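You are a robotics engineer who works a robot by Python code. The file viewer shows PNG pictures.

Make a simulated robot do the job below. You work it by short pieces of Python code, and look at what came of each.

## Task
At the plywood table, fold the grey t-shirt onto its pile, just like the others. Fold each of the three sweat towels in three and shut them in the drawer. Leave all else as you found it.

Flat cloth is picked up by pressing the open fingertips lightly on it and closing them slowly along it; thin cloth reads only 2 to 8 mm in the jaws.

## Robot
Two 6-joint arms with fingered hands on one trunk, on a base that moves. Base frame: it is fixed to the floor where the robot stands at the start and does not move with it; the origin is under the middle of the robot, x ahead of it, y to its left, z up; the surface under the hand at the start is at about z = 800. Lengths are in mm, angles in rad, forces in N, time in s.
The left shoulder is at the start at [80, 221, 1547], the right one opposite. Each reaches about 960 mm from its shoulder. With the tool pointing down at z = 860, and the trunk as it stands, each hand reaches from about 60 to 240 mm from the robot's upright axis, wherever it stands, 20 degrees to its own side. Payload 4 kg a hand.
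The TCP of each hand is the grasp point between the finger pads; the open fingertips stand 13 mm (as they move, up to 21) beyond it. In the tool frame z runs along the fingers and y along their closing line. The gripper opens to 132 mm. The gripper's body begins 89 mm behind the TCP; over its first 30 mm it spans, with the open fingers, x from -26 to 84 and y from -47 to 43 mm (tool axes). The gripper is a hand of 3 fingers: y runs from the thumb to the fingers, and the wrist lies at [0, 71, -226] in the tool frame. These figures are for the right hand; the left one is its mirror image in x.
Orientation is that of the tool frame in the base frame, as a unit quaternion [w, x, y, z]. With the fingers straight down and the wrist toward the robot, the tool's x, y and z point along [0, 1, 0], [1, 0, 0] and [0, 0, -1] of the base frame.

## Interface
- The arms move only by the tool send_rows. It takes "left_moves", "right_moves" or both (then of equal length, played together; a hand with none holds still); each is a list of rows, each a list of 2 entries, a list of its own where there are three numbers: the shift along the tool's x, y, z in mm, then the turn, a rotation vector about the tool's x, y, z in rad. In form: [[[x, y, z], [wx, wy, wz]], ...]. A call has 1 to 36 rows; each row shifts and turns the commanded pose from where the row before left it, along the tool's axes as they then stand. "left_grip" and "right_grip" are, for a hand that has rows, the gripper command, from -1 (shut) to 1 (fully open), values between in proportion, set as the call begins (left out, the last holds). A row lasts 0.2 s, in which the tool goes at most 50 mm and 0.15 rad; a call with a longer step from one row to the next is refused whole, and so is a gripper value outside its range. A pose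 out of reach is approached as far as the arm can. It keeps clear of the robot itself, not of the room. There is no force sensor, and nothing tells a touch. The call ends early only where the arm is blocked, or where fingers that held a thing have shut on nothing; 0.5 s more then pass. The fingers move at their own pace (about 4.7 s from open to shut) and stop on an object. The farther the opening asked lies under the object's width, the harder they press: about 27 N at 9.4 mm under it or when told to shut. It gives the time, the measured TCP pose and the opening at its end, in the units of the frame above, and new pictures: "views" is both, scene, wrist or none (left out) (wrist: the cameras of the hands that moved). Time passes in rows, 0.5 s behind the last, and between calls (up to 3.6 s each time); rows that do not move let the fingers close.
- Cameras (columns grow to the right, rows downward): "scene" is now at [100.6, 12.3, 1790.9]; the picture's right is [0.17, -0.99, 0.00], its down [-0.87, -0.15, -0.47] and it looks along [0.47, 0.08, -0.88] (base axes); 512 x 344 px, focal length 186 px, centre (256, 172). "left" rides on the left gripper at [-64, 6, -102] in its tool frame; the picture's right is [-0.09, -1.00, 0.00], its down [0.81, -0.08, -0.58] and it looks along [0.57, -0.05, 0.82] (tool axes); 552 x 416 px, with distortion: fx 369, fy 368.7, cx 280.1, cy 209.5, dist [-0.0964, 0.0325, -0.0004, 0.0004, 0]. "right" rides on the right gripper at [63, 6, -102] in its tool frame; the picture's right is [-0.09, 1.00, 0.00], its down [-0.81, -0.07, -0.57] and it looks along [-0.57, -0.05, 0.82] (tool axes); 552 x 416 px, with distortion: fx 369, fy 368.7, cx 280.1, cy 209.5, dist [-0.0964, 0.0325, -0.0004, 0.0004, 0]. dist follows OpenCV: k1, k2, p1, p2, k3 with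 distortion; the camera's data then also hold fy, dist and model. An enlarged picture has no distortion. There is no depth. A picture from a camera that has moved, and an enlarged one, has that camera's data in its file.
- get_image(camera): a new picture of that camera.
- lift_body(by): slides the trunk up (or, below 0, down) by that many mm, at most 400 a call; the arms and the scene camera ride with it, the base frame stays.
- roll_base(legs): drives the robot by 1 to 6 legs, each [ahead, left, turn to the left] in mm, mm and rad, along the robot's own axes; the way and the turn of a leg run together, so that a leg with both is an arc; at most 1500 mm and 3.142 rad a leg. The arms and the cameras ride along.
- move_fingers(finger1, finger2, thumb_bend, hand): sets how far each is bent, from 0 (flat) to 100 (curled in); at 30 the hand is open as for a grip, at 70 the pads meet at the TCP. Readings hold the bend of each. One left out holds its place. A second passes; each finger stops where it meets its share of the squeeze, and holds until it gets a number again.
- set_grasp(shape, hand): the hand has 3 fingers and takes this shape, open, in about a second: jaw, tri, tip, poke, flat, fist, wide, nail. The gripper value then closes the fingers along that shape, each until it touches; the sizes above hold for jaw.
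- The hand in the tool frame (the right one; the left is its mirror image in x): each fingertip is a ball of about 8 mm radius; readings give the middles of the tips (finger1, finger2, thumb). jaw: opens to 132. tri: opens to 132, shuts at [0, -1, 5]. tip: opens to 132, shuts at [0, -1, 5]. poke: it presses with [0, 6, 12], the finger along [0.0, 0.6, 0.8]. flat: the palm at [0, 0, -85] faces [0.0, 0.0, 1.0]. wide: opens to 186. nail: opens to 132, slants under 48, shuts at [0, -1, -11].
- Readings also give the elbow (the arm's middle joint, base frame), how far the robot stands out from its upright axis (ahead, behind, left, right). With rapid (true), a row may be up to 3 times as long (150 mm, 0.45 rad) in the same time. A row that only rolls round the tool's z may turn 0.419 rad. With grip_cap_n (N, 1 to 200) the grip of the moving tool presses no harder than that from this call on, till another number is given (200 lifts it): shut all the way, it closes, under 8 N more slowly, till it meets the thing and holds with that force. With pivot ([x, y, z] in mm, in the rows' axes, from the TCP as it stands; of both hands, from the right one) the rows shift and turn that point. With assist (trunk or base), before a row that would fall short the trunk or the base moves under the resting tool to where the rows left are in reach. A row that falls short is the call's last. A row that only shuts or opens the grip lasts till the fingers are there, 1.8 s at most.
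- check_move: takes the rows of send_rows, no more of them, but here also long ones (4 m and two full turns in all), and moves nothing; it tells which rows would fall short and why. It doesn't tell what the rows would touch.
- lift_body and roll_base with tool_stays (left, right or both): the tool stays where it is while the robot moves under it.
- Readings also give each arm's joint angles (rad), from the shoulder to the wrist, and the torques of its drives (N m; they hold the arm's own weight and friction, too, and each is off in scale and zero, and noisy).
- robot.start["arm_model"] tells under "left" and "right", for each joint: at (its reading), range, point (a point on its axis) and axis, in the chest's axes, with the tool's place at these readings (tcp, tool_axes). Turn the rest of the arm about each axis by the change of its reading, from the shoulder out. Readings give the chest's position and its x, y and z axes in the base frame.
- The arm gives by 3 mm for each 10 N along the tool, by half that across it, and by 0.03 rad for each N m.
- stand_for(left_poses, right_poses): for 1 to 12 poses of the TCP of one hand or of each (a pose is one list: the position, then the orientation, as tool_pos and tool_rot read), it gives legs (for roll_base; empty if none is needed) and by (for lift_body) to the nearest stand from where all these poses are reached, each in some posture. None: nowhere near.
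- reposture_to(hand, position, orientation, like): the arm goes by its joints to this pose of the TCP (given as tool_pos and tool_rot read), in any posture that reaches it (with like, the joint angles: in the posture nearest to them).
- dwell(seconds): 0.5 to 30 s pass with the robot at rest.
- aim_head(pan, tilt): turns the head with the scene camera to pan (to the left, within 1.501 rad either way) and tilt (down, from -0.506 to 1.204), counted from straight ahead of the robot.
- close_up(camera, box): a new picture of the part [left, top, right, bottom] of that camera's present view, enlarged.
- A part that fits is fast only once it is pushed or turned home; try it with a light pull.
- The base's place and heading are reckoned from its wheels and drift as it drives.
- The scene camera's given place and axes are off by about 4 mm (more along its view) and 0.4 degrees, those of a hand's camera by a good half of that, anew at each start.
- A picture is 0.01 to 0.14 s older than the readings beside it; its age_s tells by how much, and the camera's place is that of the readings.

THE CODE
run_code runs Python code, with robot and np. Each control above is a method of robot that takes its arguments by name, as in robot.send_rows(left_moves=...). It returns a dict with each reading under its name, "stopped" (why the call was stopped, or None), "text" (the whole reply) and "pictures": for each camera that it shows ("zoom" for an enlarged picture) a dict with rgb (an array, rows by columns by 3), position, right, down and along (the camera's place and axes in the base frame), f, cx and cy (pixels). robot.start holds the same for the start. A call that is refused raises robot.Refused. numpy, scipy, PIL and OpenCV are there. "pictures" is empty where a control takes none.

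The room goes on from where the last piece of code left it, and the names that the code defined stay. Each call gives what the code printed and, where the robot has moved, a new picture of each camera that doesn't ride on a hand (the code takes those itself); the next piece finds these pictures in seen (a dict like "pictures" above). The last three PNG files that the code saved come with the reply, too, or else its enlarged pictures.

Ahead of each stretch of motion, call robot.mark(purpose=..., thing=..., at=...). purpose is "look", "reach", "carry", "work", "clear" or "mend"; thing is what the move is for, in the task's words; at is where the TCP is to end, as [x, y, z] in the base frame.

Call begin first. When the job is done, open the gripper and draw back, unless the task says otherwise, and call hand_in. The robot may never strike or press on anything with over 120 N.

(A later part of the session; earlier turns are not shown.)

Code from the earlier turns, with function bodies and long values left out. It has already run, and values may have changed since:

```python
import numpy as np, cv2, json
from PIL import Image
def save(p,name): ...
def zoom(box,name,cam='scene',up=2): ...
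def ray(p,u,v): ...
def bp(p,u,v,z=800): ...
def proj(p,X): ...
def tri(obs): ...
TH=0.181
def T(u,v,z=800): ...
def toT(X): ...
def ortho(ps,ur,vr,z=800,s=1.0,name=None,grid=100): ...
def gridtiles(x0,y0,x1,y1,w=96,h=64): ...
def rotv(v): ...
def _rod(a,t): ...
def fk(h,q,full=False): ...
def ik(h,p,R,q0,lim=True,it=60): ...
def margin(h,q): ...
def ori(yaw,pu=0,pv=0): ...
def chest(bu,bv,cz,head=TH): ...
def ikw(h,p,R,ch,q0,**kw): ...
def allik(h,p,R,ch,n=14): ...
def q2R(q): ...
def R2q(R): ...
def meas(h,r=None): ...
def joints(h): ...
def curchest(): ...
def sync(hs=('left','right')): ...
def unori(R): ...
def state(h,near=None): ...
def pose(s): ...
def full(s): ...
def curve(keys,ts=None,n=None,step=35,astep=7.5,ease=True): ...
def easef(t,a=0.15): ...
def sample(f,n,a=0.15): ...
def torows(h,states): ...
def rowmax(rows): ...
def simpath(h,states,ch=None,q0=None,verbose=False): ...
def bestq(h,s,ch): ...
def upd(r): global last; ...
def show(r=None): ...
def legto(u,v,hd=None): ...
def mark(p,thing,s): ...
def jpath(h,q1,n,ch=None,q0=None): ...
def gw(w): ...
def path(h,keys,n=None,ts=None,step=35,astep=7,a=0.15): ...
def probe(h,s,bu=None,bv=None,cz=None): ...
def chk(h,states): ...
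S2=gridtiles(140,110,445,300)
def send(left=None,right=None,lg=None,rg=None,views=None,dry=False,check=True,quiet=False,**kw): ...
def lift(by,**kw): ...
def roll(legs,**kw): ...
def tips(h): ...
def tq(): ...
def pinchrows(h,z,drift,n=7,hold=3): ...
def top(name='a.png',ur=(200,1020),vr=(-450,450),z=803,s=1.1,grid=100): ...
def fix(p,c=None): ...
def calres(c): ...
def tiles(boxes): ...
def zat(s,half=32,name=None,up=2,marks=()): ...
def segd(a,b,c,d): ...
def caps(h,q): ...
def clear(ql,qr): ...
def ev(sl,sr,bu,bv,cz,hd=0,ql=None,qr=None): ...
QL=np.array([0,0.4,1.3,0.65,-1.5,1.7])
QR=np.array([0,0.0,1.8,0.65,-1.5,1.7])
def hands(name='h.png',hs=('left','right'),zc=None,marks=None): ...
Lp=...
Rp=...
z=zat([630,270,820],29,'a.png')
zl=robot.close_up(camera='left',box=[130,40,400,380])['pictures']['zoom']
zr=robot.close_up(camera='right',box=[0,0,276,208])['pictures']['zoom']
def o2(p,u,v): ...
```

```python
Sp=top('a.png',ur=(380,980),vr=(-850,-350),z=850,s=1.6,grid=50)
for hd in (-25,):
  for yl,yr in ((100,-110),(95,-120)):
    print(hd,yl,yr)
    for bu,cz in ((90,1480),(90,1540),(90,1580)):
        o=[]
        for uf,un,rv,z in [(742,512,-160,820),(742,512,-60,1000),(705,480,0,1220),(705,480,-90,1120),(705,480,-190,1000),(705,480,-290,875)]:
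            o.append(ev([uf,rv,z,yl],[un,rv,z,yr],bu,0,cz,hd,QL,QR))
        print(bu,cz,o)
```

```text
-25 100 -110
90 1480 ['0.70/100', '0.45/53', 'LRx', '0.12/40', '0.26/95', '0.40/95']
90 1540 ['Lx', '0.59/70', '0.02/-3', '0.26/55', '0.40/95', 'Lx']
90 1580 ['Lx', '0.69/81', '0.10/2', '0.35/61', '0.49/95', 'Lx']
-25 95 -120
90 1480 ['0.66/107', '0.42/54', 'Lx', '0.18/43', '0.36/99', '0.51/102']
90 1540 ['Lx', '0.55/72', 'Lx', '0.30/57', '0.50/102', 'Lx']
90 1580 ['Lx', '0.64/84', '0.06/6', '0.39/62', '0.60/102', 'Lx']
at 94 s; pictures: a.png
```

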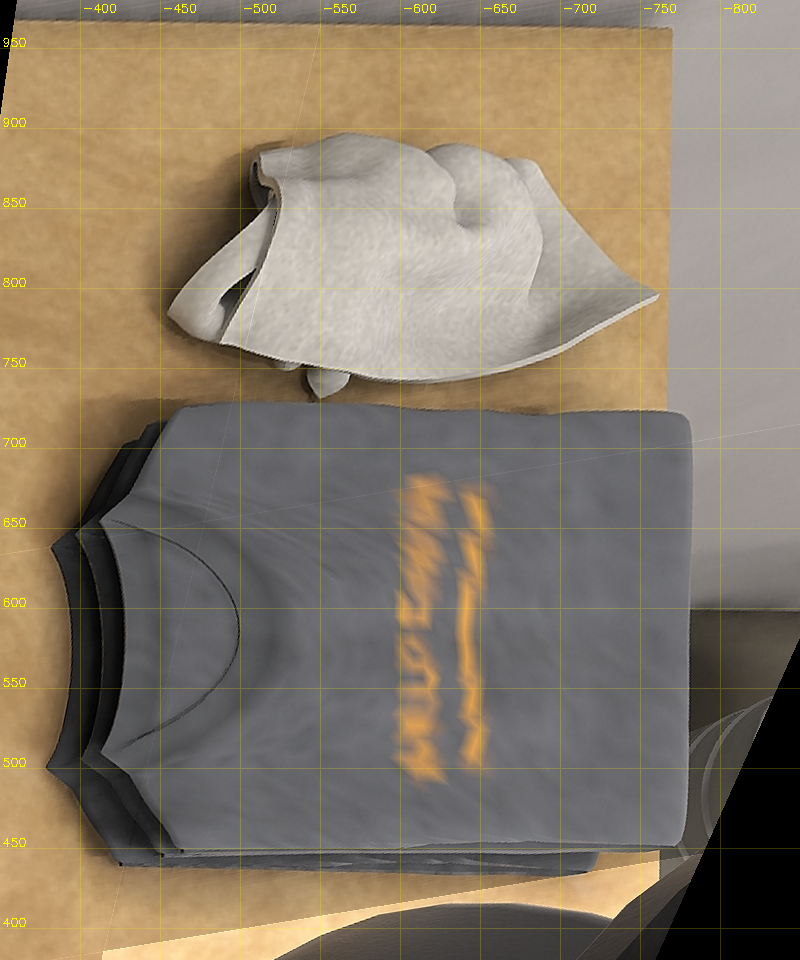

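```python
for hd,bu in ((-25,90),(-30,80),(-30,100)):
    for cz in (1480,1510):
        o=[]
        for uf,un,rv,z,yl,yr in [(742,512,-130,820,100,-110),(742,512,-80,1000,100,-110),(702,472,-60,1180,100,-115),(702,472,-130,1100,100,-115),(702,472,-210,990,100,-115),(702,472,-300,878,100,-115)]:
            o.append(ev([uf,rv,z,yl],[un,rv,z,yr],bu,0,cz,hd,QL,QR))
        print(hd,bu,cz,o)
```

```text
-25 90 1480 ['0.78/99', '0.43/61', '0.03/23', '0.15/61', '0.30/103', '0.43/103']
-25 90 1510 ['0.59/99', '0.50/69', '0.10/25', '0.22/70', '0.37/103', '0.33/103']
-30 80 1480 ['0.79/99', '0.44/55', '0.03/18', '0.16/56', '0.32/102', '0.45/103']
-30 80 1510 ['0.68/99', '0.51/63', '0.09/19', '0.23/64', '0.38/103', '0.52/103']
-30 100 1480 ['0.78/99', '0.43/56', '0.01/21', '0.15/57', '0.30/103', '0.43/103']
-30 100 1510 ['0.82/99', '0.50/63', '0.07/21', '0.22/65', '0.37/103', '0.50/103']
at 94 s; pictures: none, as the robot has not moved
```

```python
mark('reach','grey t-shirt',[512,15,825])
lift(115)
roll([legto(88,140,TH-np.radians(30))])
S=top(ur=(400,900),vr=(-200,450),z=815,s=1.6,grid=50)
H=hands()
```

```text
left T [ 735.3  299.5 1044.5  113.8    0.1   -0.1] err [0. 0. 0.] w 38.6 q [-0.09  0.39  1.55  0.6  -1.55  2.18]
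right T [ 505.3  178.9 1044.  -113.8   -0.1   -0.2] err [0. 0. 0.] w 37.8 q [-0.48 -0.1   2.18  0.41 -1.5   2.56]
base [113. 188.] 0.0 cz 1515.4 t 95.6 stopped None
left T [ 686.3  -64.6 1044.9   84.7    0.1   -0.2] err [0. 0. 0.] w 38.5 q [-0.09  0.39  1.55  0.6  -1.55  2.19]
right T [ 426.3  -57.  1044.8 -142.9   -0.1   -0.2] err [0. 0. 0.] w 37.8 q [-0.48 -0.1   2.18  0.41 -1.5   2.56]
base [ 89. 145.] -0.508 cz 1515.3 t 97.7 stopped None
at 98 s; pictures: scene, a.png, h.png
```

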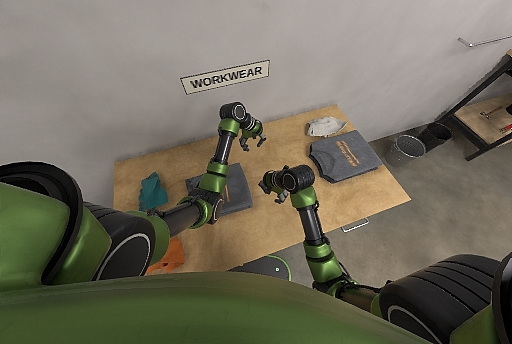

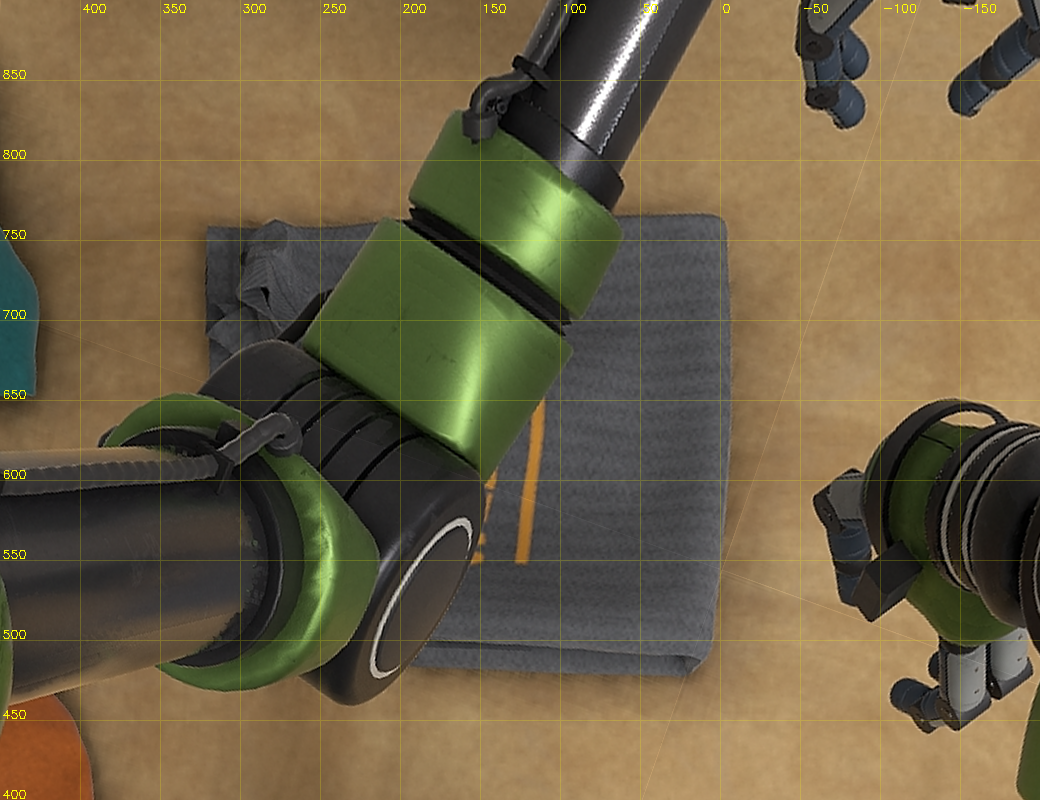

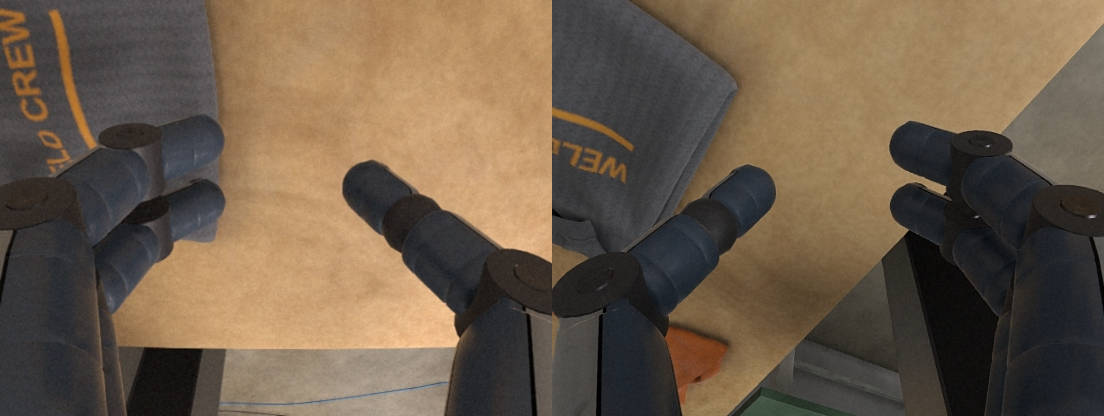

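```python
Lp=path('left',[[732,5,930,95,0,6],[738,17,850,96,0,10]],n=12,ts=[0,7,12]);Rp=path('right',[[505,12,930,-112,0,6],[520,25,850,-104,0,10]],n=12,ts=[0,7,12])
send(Lp,Rp,lg=50,rg=50)
H=hands(zc=808)
```

```text
left T [738.6  17.1 850.8  96.    0.3  10. ] err [0.6 0.1 0.8] w 49.7 q [ 0.02  0.44  0.93  0.47 -1.08  2.  ]
right T [ 520.    24.6  850.6 -104.2   -0.1   10.1] err [ 0.  -0.4  0.6] w 49.1 q [-0.53  0.22  1.18  0.89 -1.29  1.64]
base [ 89. 145.] -0.508 cz 1515.3 t 100.6 stopped None
at 101 s; pictures: scene, h.png
```

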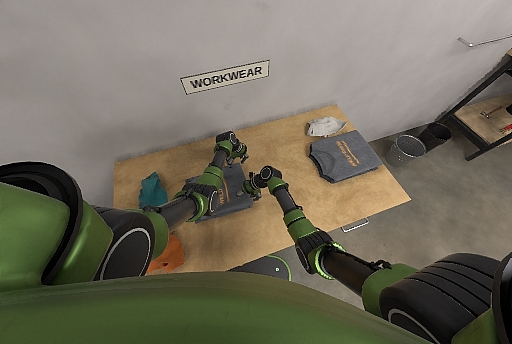

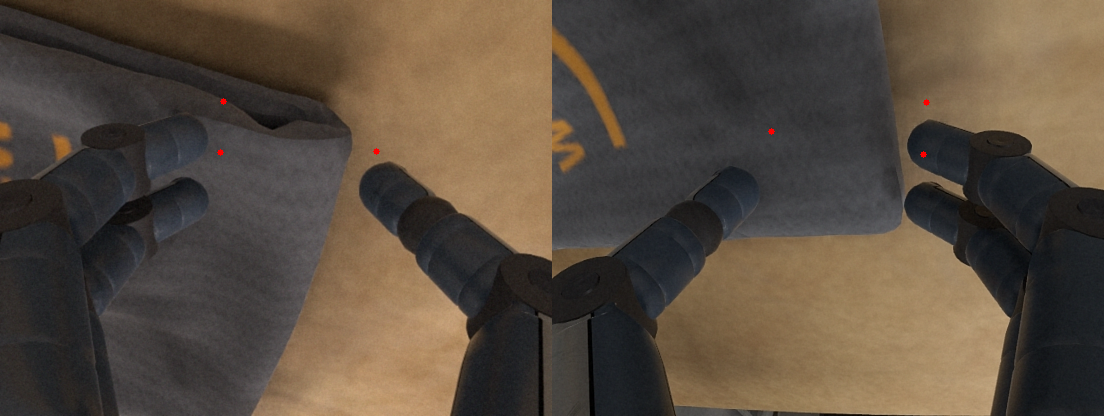

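```python
print([toT(bp(H['left'],u,v,zz)).round() for u,v,zz in [(200,110,822),(350,135,818),(200,62,805)]])
send(path('left',[[731,17,821,96,0,10]],n=4),path('right',[[520,25,821,-104,0,10]],n=4));tq()
mark('carry','grey t-shirt',[472,-745,878])
send(pinchrows('left',821,-14,n=7),pinchrows('right',821,14,n=7),lg=0,rg=0);tq()
H=hands('b.png')
send(path('left',[[731,50,875,96,0,6]],n=5),path('right',[[521,58,875,-106,0,6]],n=5))
H=hands()
```

```text
[array([747.,  56., 822.]), array([750.,  -2., 818.]), array([760.,  64., 805.])]
left T [731.6  16.4 821.8  96.    0.2  10.1] err [ 0.6 -0.6  0.8] w 49.8 q [ 0.01  0.47  0.8   0.5  -0.99  1.95]
right T [ 519.9   24.6  821.2 -104.2   -0.1   10.1] err [-0.1 -0.4  0.2] w 49.1 q [-0.53  0.25  1.04  0.92 -1.23  1.55]
base [ 89. 145.] -0.508 cz 1515.3 t 101.9 stopped None
   tq [0.36, 14.99, 1.18, 7.51, 0.66, 0.29, -0.46] [0.21, 11.98, -0.3, 6.68, 0.69, 0.14, -0.24] 
   tipz [823.19 822.59 811.95] [809.57 811.44 822.54] [55.0, 55.0, 55.0] [55.0, 55.0, 55.0]
left T [729.2  31.5 822.6  96.    0.   10.1] err [-0.4  0.5  1.6] w 4.8 q [ 0.03  0.43  0.85  0.5  -1.02  1.94]
right T [ 523.8   38.6  821.9 -104.2   -0.1   10.1] err [0.4 0.1 0.9] w 0.6 q [-0.56  0.27  1.02  0.92 -1.2   1.57]
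base [ 89. 145.] -0.508 cz 1515.3 t 104.5 stopped None
   tq [0.62, 14.9, 0.93, 7.11, 0.64, 0.56, -0.54] [-0.12, 10.4, -0.66, 6.03, 0.58, -0.06, -0.15] 
   tipz [818.99 817.94 817.15] [813.74 815.25 820.49] [69.0, 70.0, 67.0] [70.0, 70.0, 66.0]
left T [731.2  49.6 876.   95.9   0.1   6.1] err [ 0.2 -0.4  1. ] w 5.7 q [ 0.1   0.33  1.17  0.54 -1.22  1.96]
right T [ 521.    58.1  875.8 -106.    -0.1    6.1] err [-0.   0.1  0.8] w 2.1 q [-0.64  0.2   1.3   0.78 -1.25  1.83]
base [ 89. 145.] -0.508 cz 1515.3 t 107.3 stopped None
at 107 s; pictures: scene, b.png, h.png
```

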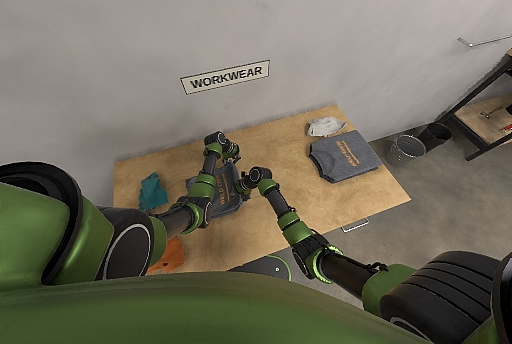

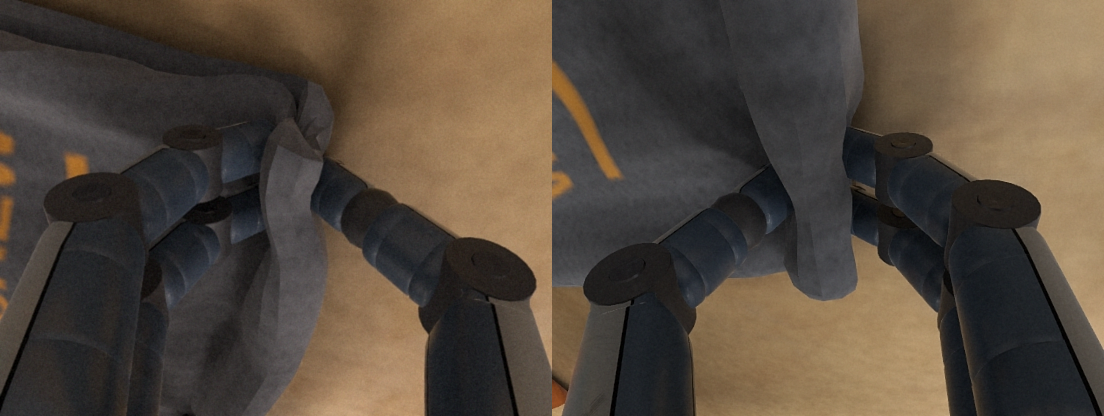

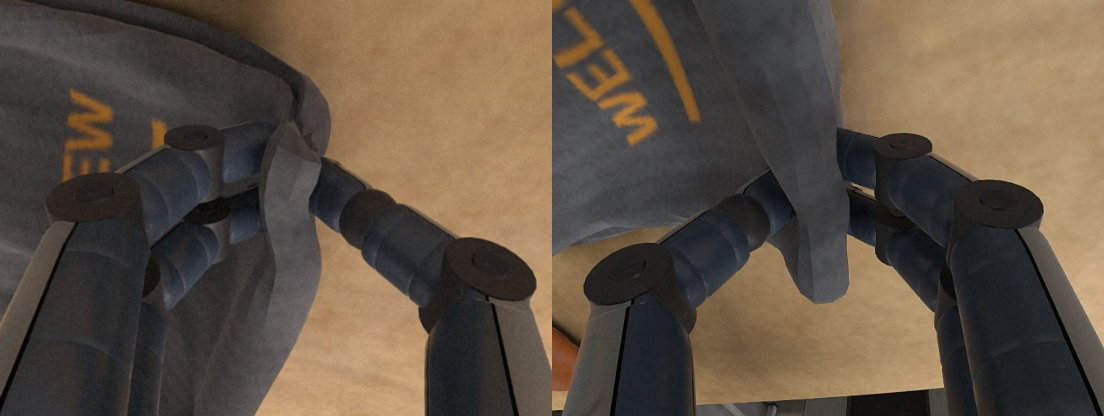

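```python
Lp=path('left',[[724,80,1000,97,0,3],[693,85,1178,99,0,0]],n=16);Rp=path('right',[[512,86,1000,-110,0,3],[480,90,1178,-114,0,0]],n=16)
send(Lp,Rp,dry=True);send(Lp,Rp)
H=hands();z=zat([590,90,950],60,'a.png')
```

```text
left 16 rows max [22.99  0.01] {'q': array([ 0.18,  0.38,  2.  ,  0.65, -1.93,  2.43]), 'margin': array([1.68, 1.42, 0.57, 2.21, 0.08, 0.57]), 'err': np.float64(0.0001), 'elbow': 1165, 'dq': np.float64(0.09)}
right 16 rows max [22.96  0.02] {'q': array([-0.79,  0.34,  2.07,  0.54, -1.87,  2.58]), 'margin': array([1.08, 1.34, 0.49, 2.09, 0.14, 0.43]), 'err': np.float64(0.0001), 'elbow': 1155, 'dq': np.float64(0.08)}
every row is in reach
left T [ 692.8   84.8 1178.2   99.     0.1    0.2] err [-0.2 -0.2  0.2] w 5.7 q [ 0.18  0.38  2.02  0.65 -1.94  2.44]
right T [ 479.5   89.7 1178.3 -113.9   -0.4   -0. ] err [-0.5 -0.3  0.3] w 2.2 q [-0.79  0.34  2.08  0.54 -1.88  2.58]
base [ 89. 145.] -0.508 cz 1515.3 t 112.9 stopped None
at 113 s; pictures: scene, h.png, a.png
```

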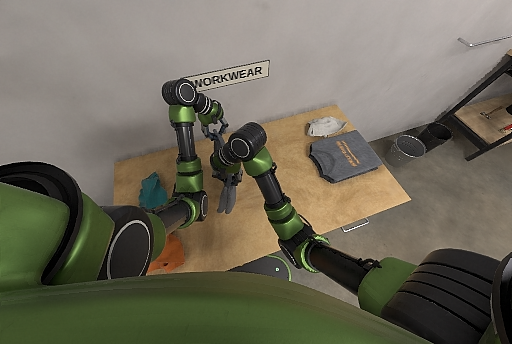

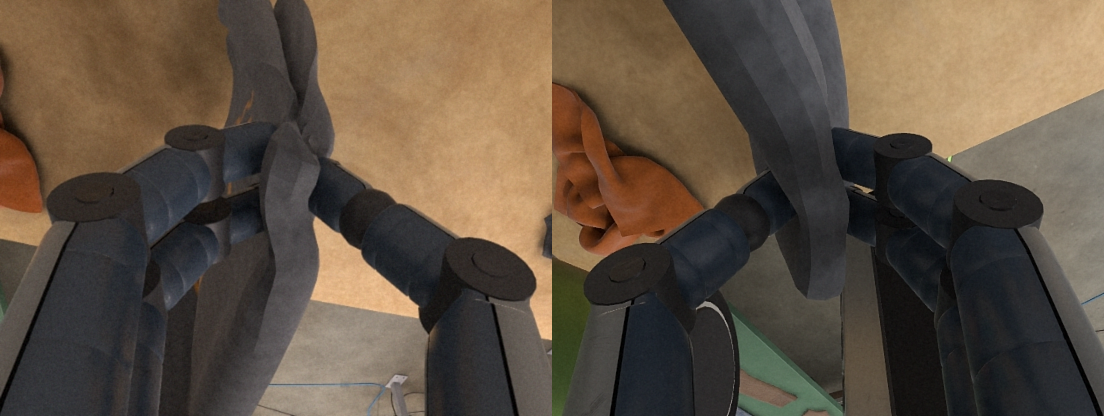

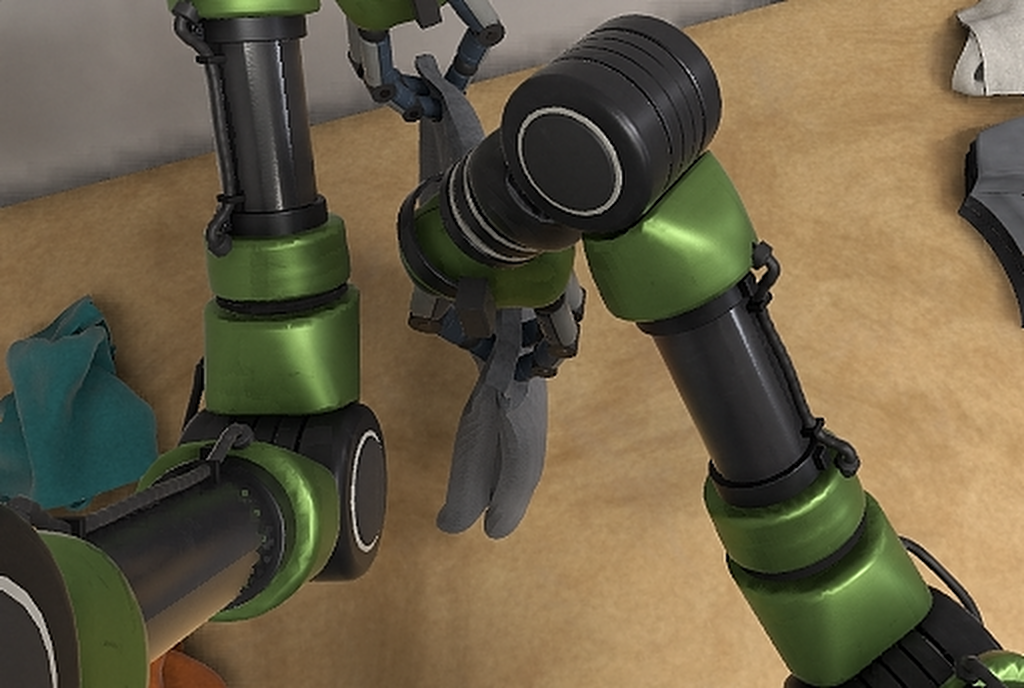

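```python
for px in [(450,530),(500,537)]:
    for zz in (840,860,880,900): print(px,toT(bp(z,px[0]/2,px[1]/2,zz)).round())
Rp=path('right',[[479,75,1120,-114,0,0]],n=4);Lp=path('left',[[693,72,1120,99,0,0]],n=4)
```

```text
(450, 530) [498. 185. 840.]
(450, 530) [491. 184. 860.]
(450, 530) [485. 182. 880.]
(450, 530) [478. 180. 900.]
(500, 537) [477. 145. 840.]
(500, 537) [471. 145. 860.]
(500, 537) [464. 144. 880.]
(500, 537) [458. 143. 900.]
at 113 s; pictures: none, as the robot has not moved
```

```python
z=zat([520,110,930],45,'a.png',marks=[[455,90,zz] for zz in (800,850,900,950,1000)]);H=hands()
```

```text
at 118 s; pictures: a.png, h.png
```

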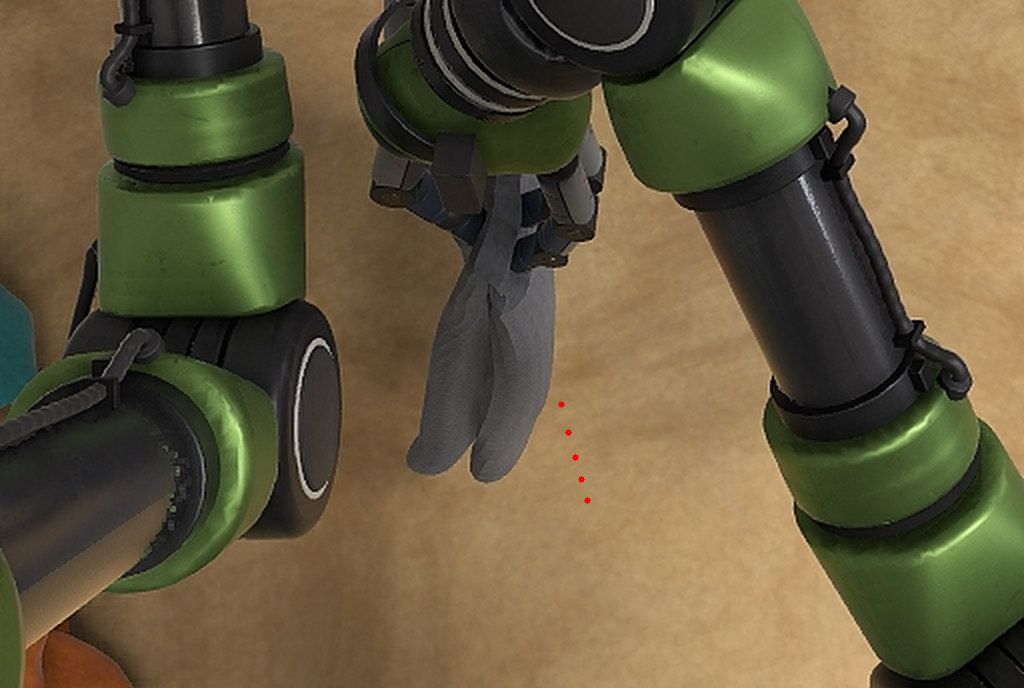

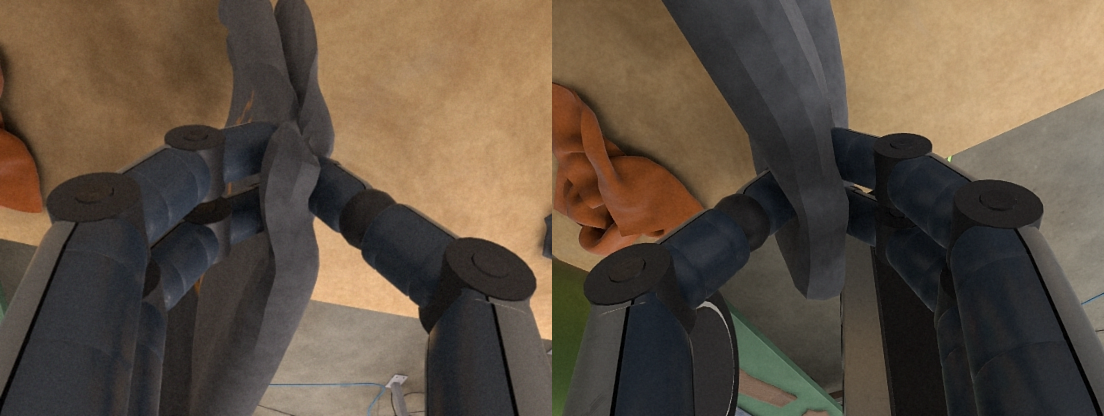

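```python
Lp=path('left',[[693,20,1092,95,0,4]],n=7);Rp=path('right',[[479,26,1092,-100,0,4]],n=7)
send(Lp,Rp)
roll([legto(89,-430,TH-0.508)])
H=hands();S=top(ur=(380,900),vr=(-850,-200),z=856,s=1.6,grid=50)
```

```text
left T [ 692.7   19.  1092.9   95.3    0.2    4. ] err [-0.3 -1.   0.9] w 5.7 q [ 0.02  0.34  1.79  0.52 -1.72  2.33]
right T [ 477.6   25.1 1092.8 -100.1    0.1    4.2] err [-1.4 -0.9  0.8] w 2.2 q [-0.58  0.19  1.98  0.78 -1.84  2.17]
base [ 89. 145.] -0.508 cz 1515.3 t 122.5 stopped None
left T [ 685.2 -561.5 1092.7   94.7    0.2    4. ] err [0. 0. 0.] w 5.7 q [ 0.02  0.34  1.79  0.52 -1.72  2.33]
right T [ 470.1 -553.7 1092.8 -100.6    0.1    4.1] err [0. 0. 0.] w 2.2 q [-0.58  0.19  1.98  0.78 -1.84  2.17]
base [  84. -437.] -0.526 cz 1515.3 t 126.7 stopped None
at 127 s; pictures: scene, h.png, a.png
```

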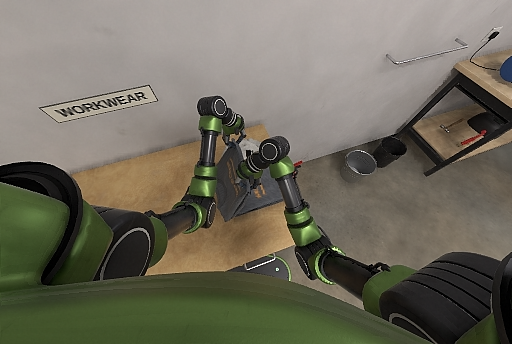

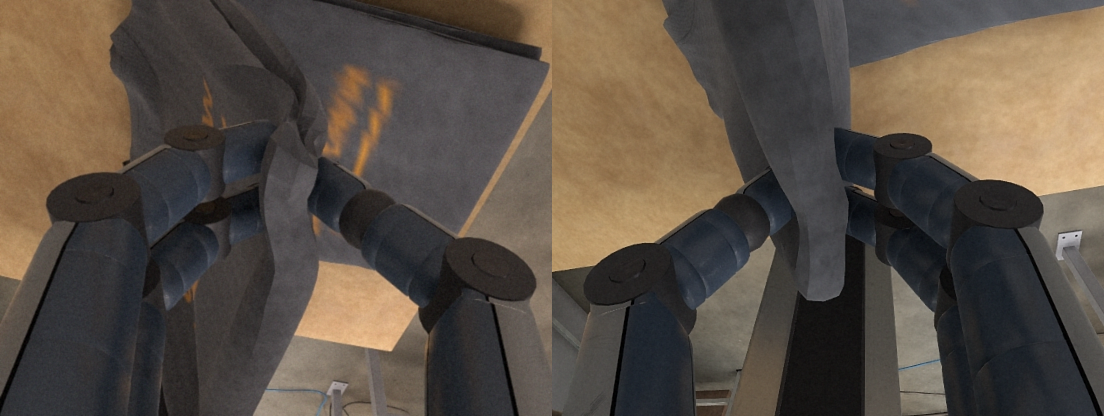

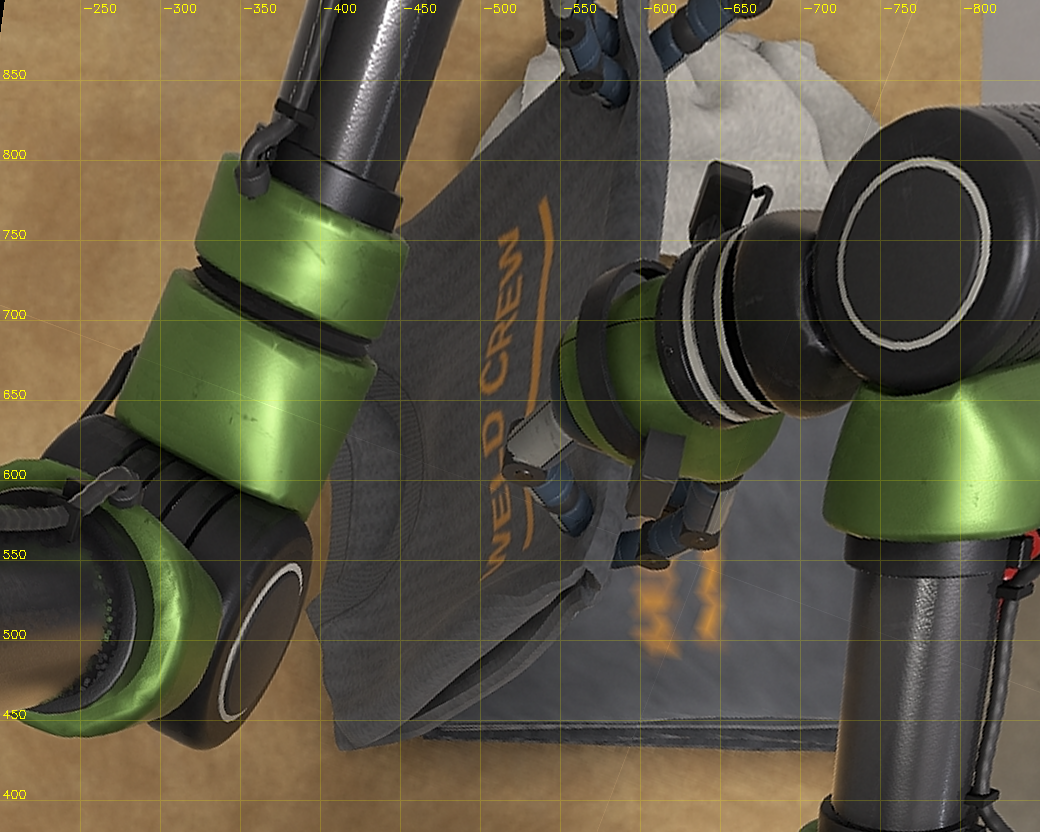

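```python
print([toT(bp(H['left'],u,v,zz)).round() for u,v,zz in [(549,63,858),(452,265,858),(330,8,856),(112,38,858)]])
Lp=path('left',[[695,-640,1010,95,0,0],[697,-712,925,95,0,-4]],n=12);Rp=path('right',[[483,-633,1010,-100,0,0],[485,-706,925,-100,0,-4]],n=12)
send(Lp,Rp,dry=True);send(Lp,Rp)
H=hands();S=top(ur=(380,900),vr=(-850,-300),z=862,s=1.6,grid=50)
```

```text
[array([ 720., -777.,  858.]), array([ 482., -794.,  858.]), array([ 723., -580.,  856.]), array([ 667., -395.,  858.])]
left 12 rows max [22.18  0.01] {'q': array([-0.16,  0.5 ,  1.01,  0.63, -1.02,  2.14]), 'margin': array([1.71, 1.5 , 0.81, 2.23, 0.31, 0.68]), 'err': np.float64(0.0), 'elbow': 1176, 'dq': np.float64(0.09)}
right 12 rows max [22.37  0.01] {'q': array([-0.3 ,  0.16,  1.53,  0.63, -1.68,  1.6 ]), 'margin': array([1.3 , 1.3 , 0.61, 2.09, 0.17, 0.86]), 'err': np.float64(0.0002), 'elbow': 1155, 'dq': np.float64(0.06)}
every row is in reach
left T [ 696.8 -712.8  925.    95.2   -0.1   -4.2] err [-0.2 -0.8  0. ] w 5.7 q [-0.16  0.48  1.05  0.63 -1.03  2.15]
right T [ 485.7 -706.   924.9 -100.1   -0.1   -3.8] err [ 0.7  0.  -0.1] w 2.2 q [-0.3   0.15  1.55  0.64 -1.69  1.61]
base [  84. -437.] -0.526 cz 1515.3 t 134.7 stopped None
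at 135 s; pictures: scene, h.png, a.png
```

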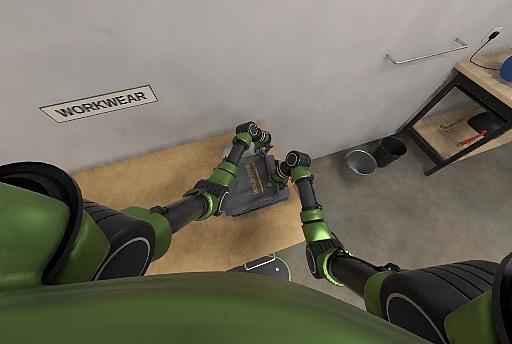

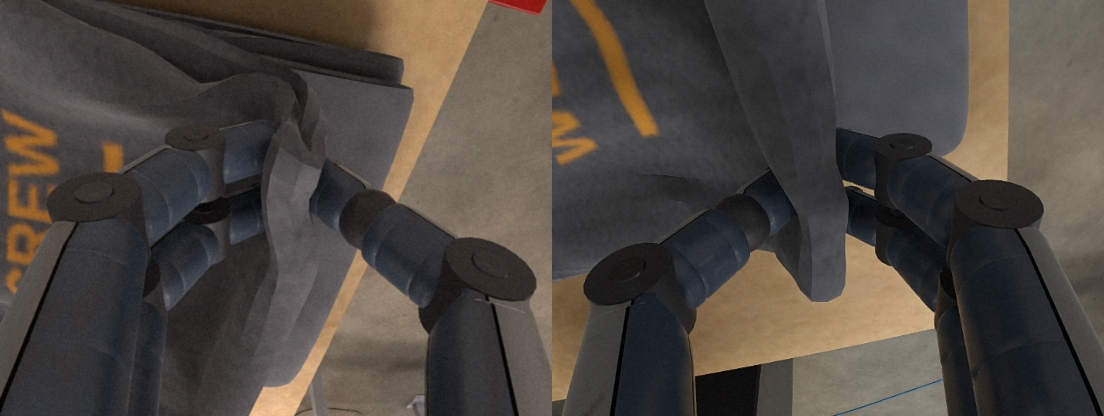

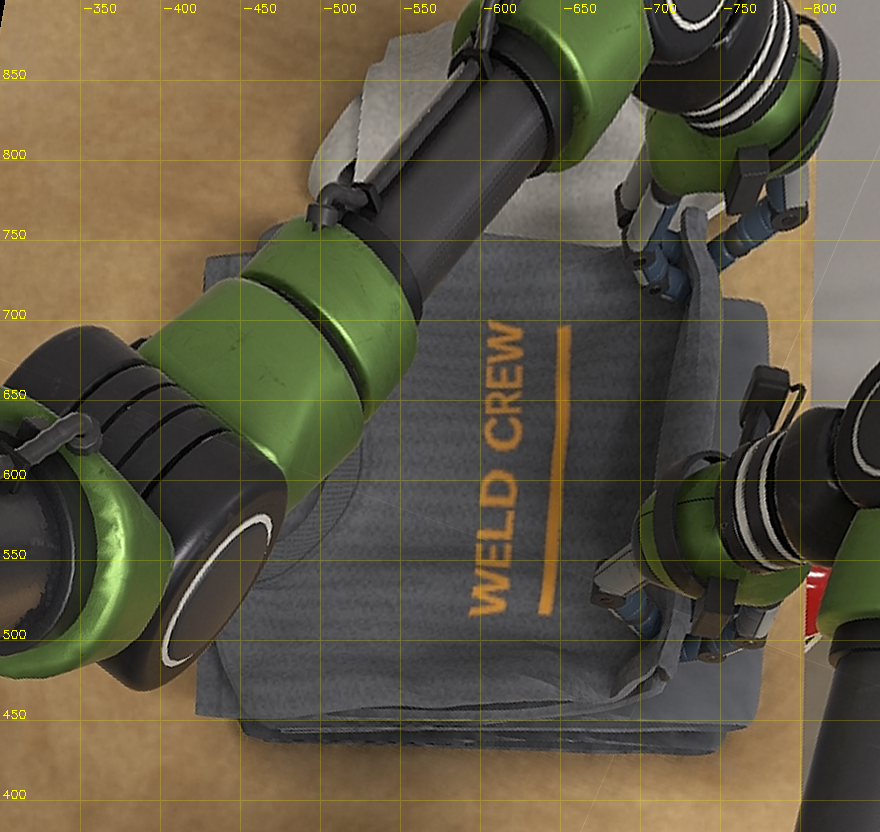

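```python
send(path('left',[[684,-745,902,95,0,0],[682,-753,886,95,0,4]],n=6),path('right',[[475,-741,902,-100,0,0],[474,-749,886,-100,0,4]],n=6))
H=hands('b.png')
mark('clear','grey t-shirt',[474,-760,980])
Lp=[[682,-755,886,95,0,4],[682,-758,886,95,0,4],[682,-761,887,95,0,4],[682,-764,888,95,0,4],[682,-767,890,95,0,4],[682,-768,895,95,0,4]]+list(sample(curve([[682,-768,895,95,0,4],[682,-768,935,95,0,2],[680,-745,985,95,0,0]]),6))
Rp=[[474,-751,886,-100,0,4],[474,-754,886,-100,0,4],[474,-757,887,-100,0,4],[474,-760,888,-100,0,4],[474,-763,890,-100,0,4],[474,-764,895,-100,0,4]]+list(sample(curve([[474,-764,895,-100,0,4],[474,-764,935,-100,0,2],[470,-760,985,-104,0,0]]),6))
send(Lp,Rp,lg=56,rg=56)
H=hands();S=top(ur=(380,900),vr=(-850,-300),z=870,s=1.6,grid=50)
```

```text
left T [ 681.8 -753.7  886.3   95.     0.2    3.9] err [-0.2 -0.7  0.3] w 5.7 q [-0.27  0.68  0.62  0.52 -0.85  2.19]
right T [ 474.2 -748.8  886.8 -100.3   -0.1    4. ] err [0.2 0.2 0.8] w 2.2 q [-0.14  0.19  1.36  0.75 -1.7   1.42]
base [  84. -437.] -0.526 cz 1515.3 t 137.3 stopped None
left T [ 679.5 -744.9  984.5   95.    -0.1    0.1] err [-0.5  0.1 -0.5] w 55.9 q [-0.24  0.53  1.16  0.48 -1.17  2.35]
right T [ 470.7 -760.7  984.9 -103.9   -0.1   -0.1] err [ 0.7 -0.7 -0.1] w 56.6 q [-0.14  0.17  1.69  0.73 -1.87  1.66]
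base [  84. -437.] -0.526 cz 1515.3 t 140.2 stopped None
at 140 s; pictures: scene, b.png, h.png, a.png
```

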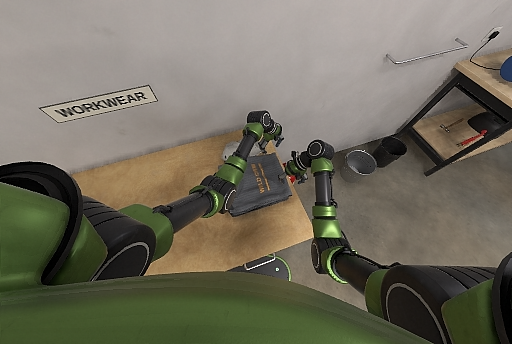

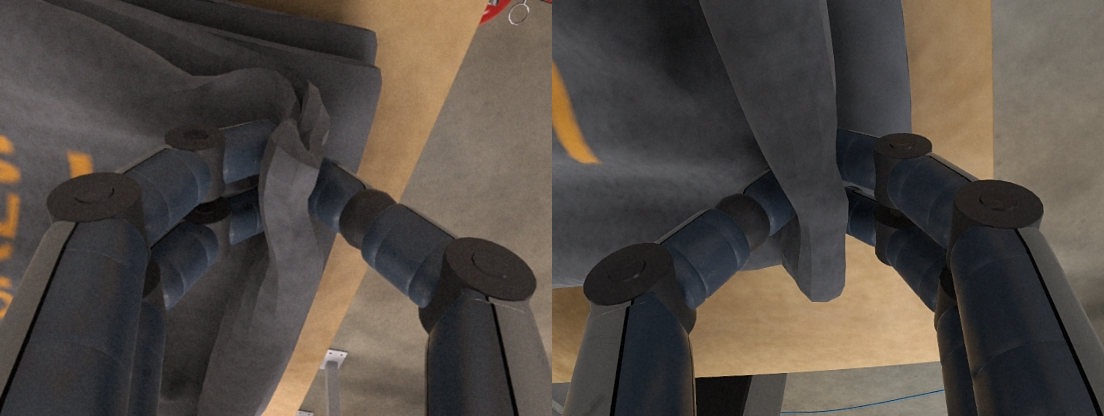

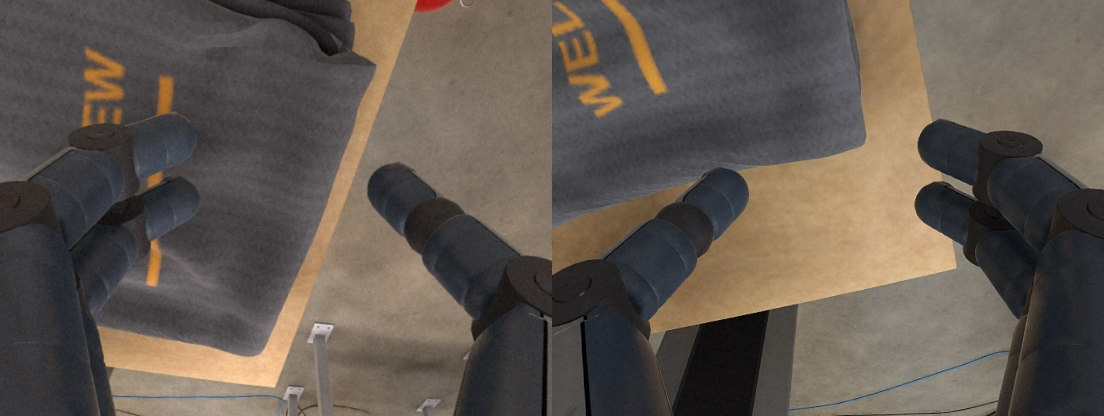

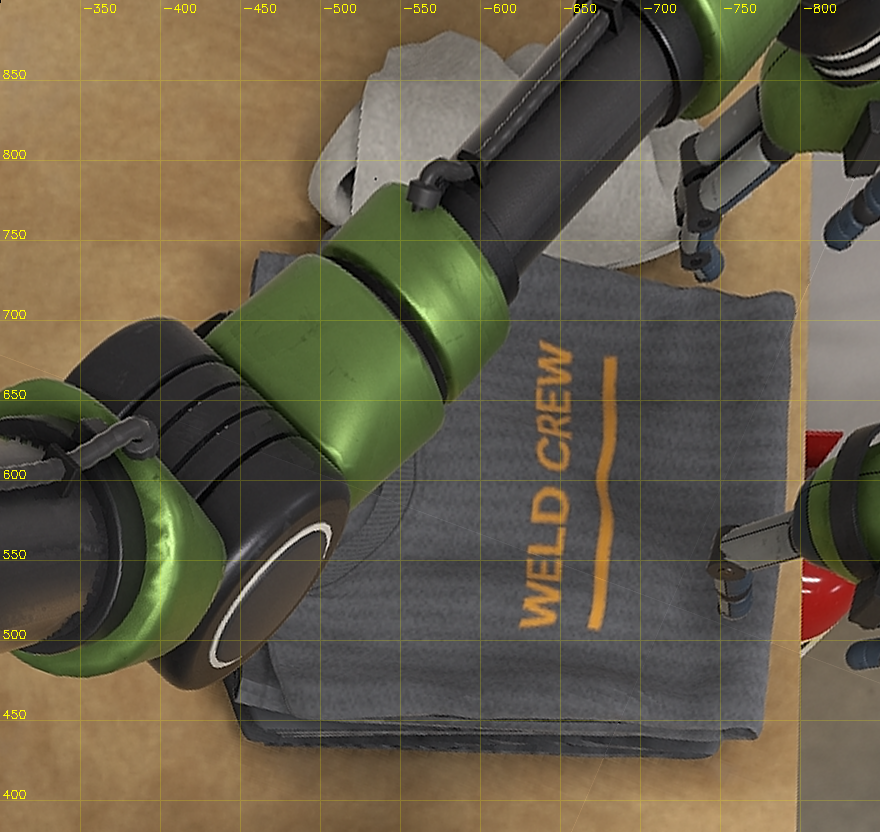

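```python
zd0=zat([190,-470,740],29)
zw0=zat([840,-640,830],29)
mark('reach','white sweat towel',[800,-520,850])
roll([legto(110,-425)])
S=top(ur=(380,1020),vr=(-850,-300),z=830,s=1.5,grid=50)
H=hands();zd1=zat([190,-470,740],29,'b.png')
```

```text
left T [ 780.8 -400.4  984.9  124.6   -0.     0.1] err [0. 0. 0.] w 55.9 q [-0.24  0.53  1.16  0.48 -1.17  2.35]
right T [ 606.5 -516.5  985.   -74.5   -0.1   -0.1] err [0. 0. 0.] w 56.6 q [-0.14  0.17  1.69  0.73 -1.87  1.66]
base [ 112. -423.] -0.007 cz 1515.3 t 142.3 stopped None
at 142 s; pictures: scene, a.png, h.png, b.png
```

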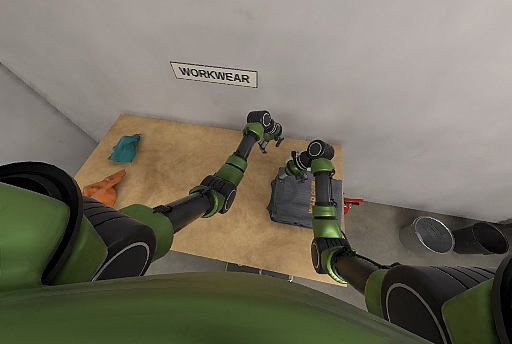

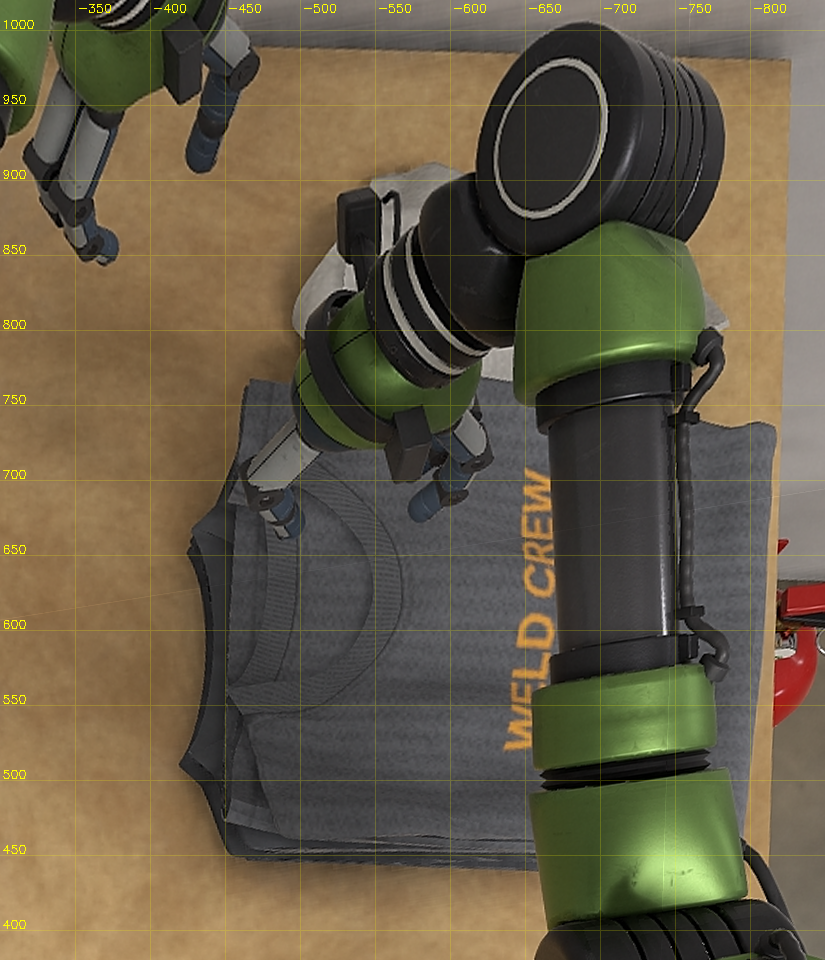

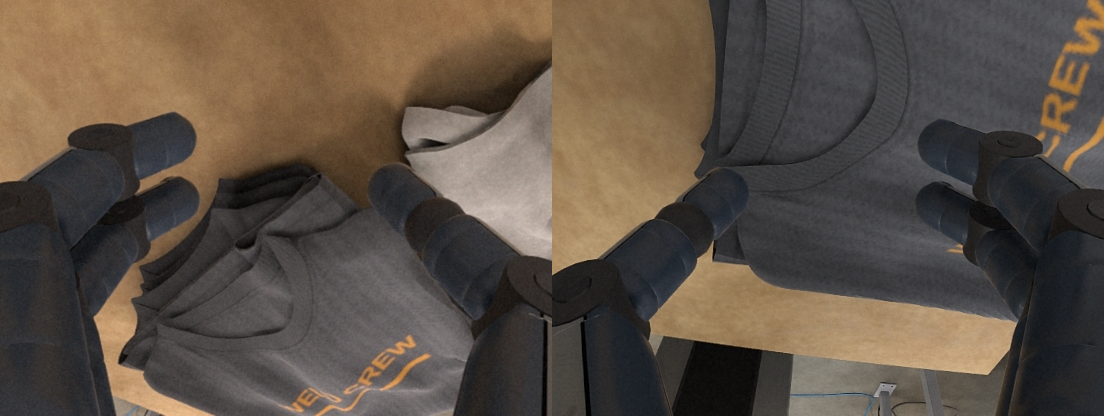

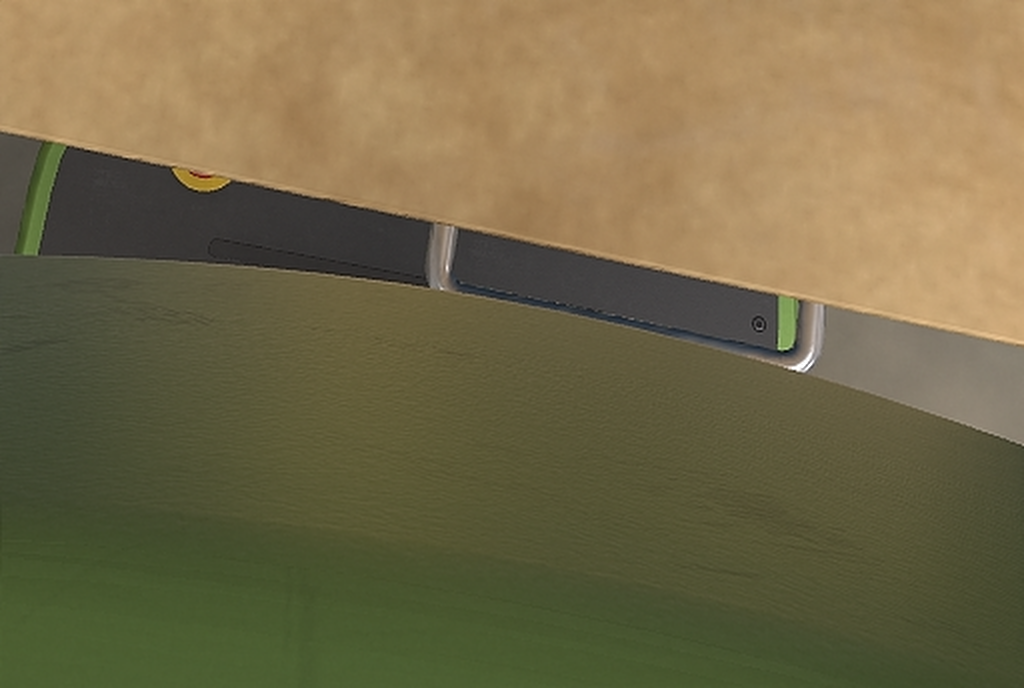

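```python
def big(p,name,up=2): Image.fromarray(cv2.resize(p['rgb'],None,fx=up,fy=up,interpolation=cv2.INTER_LANCZOS4)).save(name)
def hz(h,box,name=None,up=2):
    p=robot.close_up(camera=h,box=box)['pictures']['zoom']
    if name: big(p,name,up)
    return p
zl=hz('left',[352,50,552,260],'a.png')
zw1=zat([810,-760,830],29,'b.png')
ortho([fix(p) for p in S2],(700,1000),(-850,-420),z=830,s=2.5,name='c.png',grid=50);
```

```text
at 142 s; pictures: a.png, b.png, c.png
```

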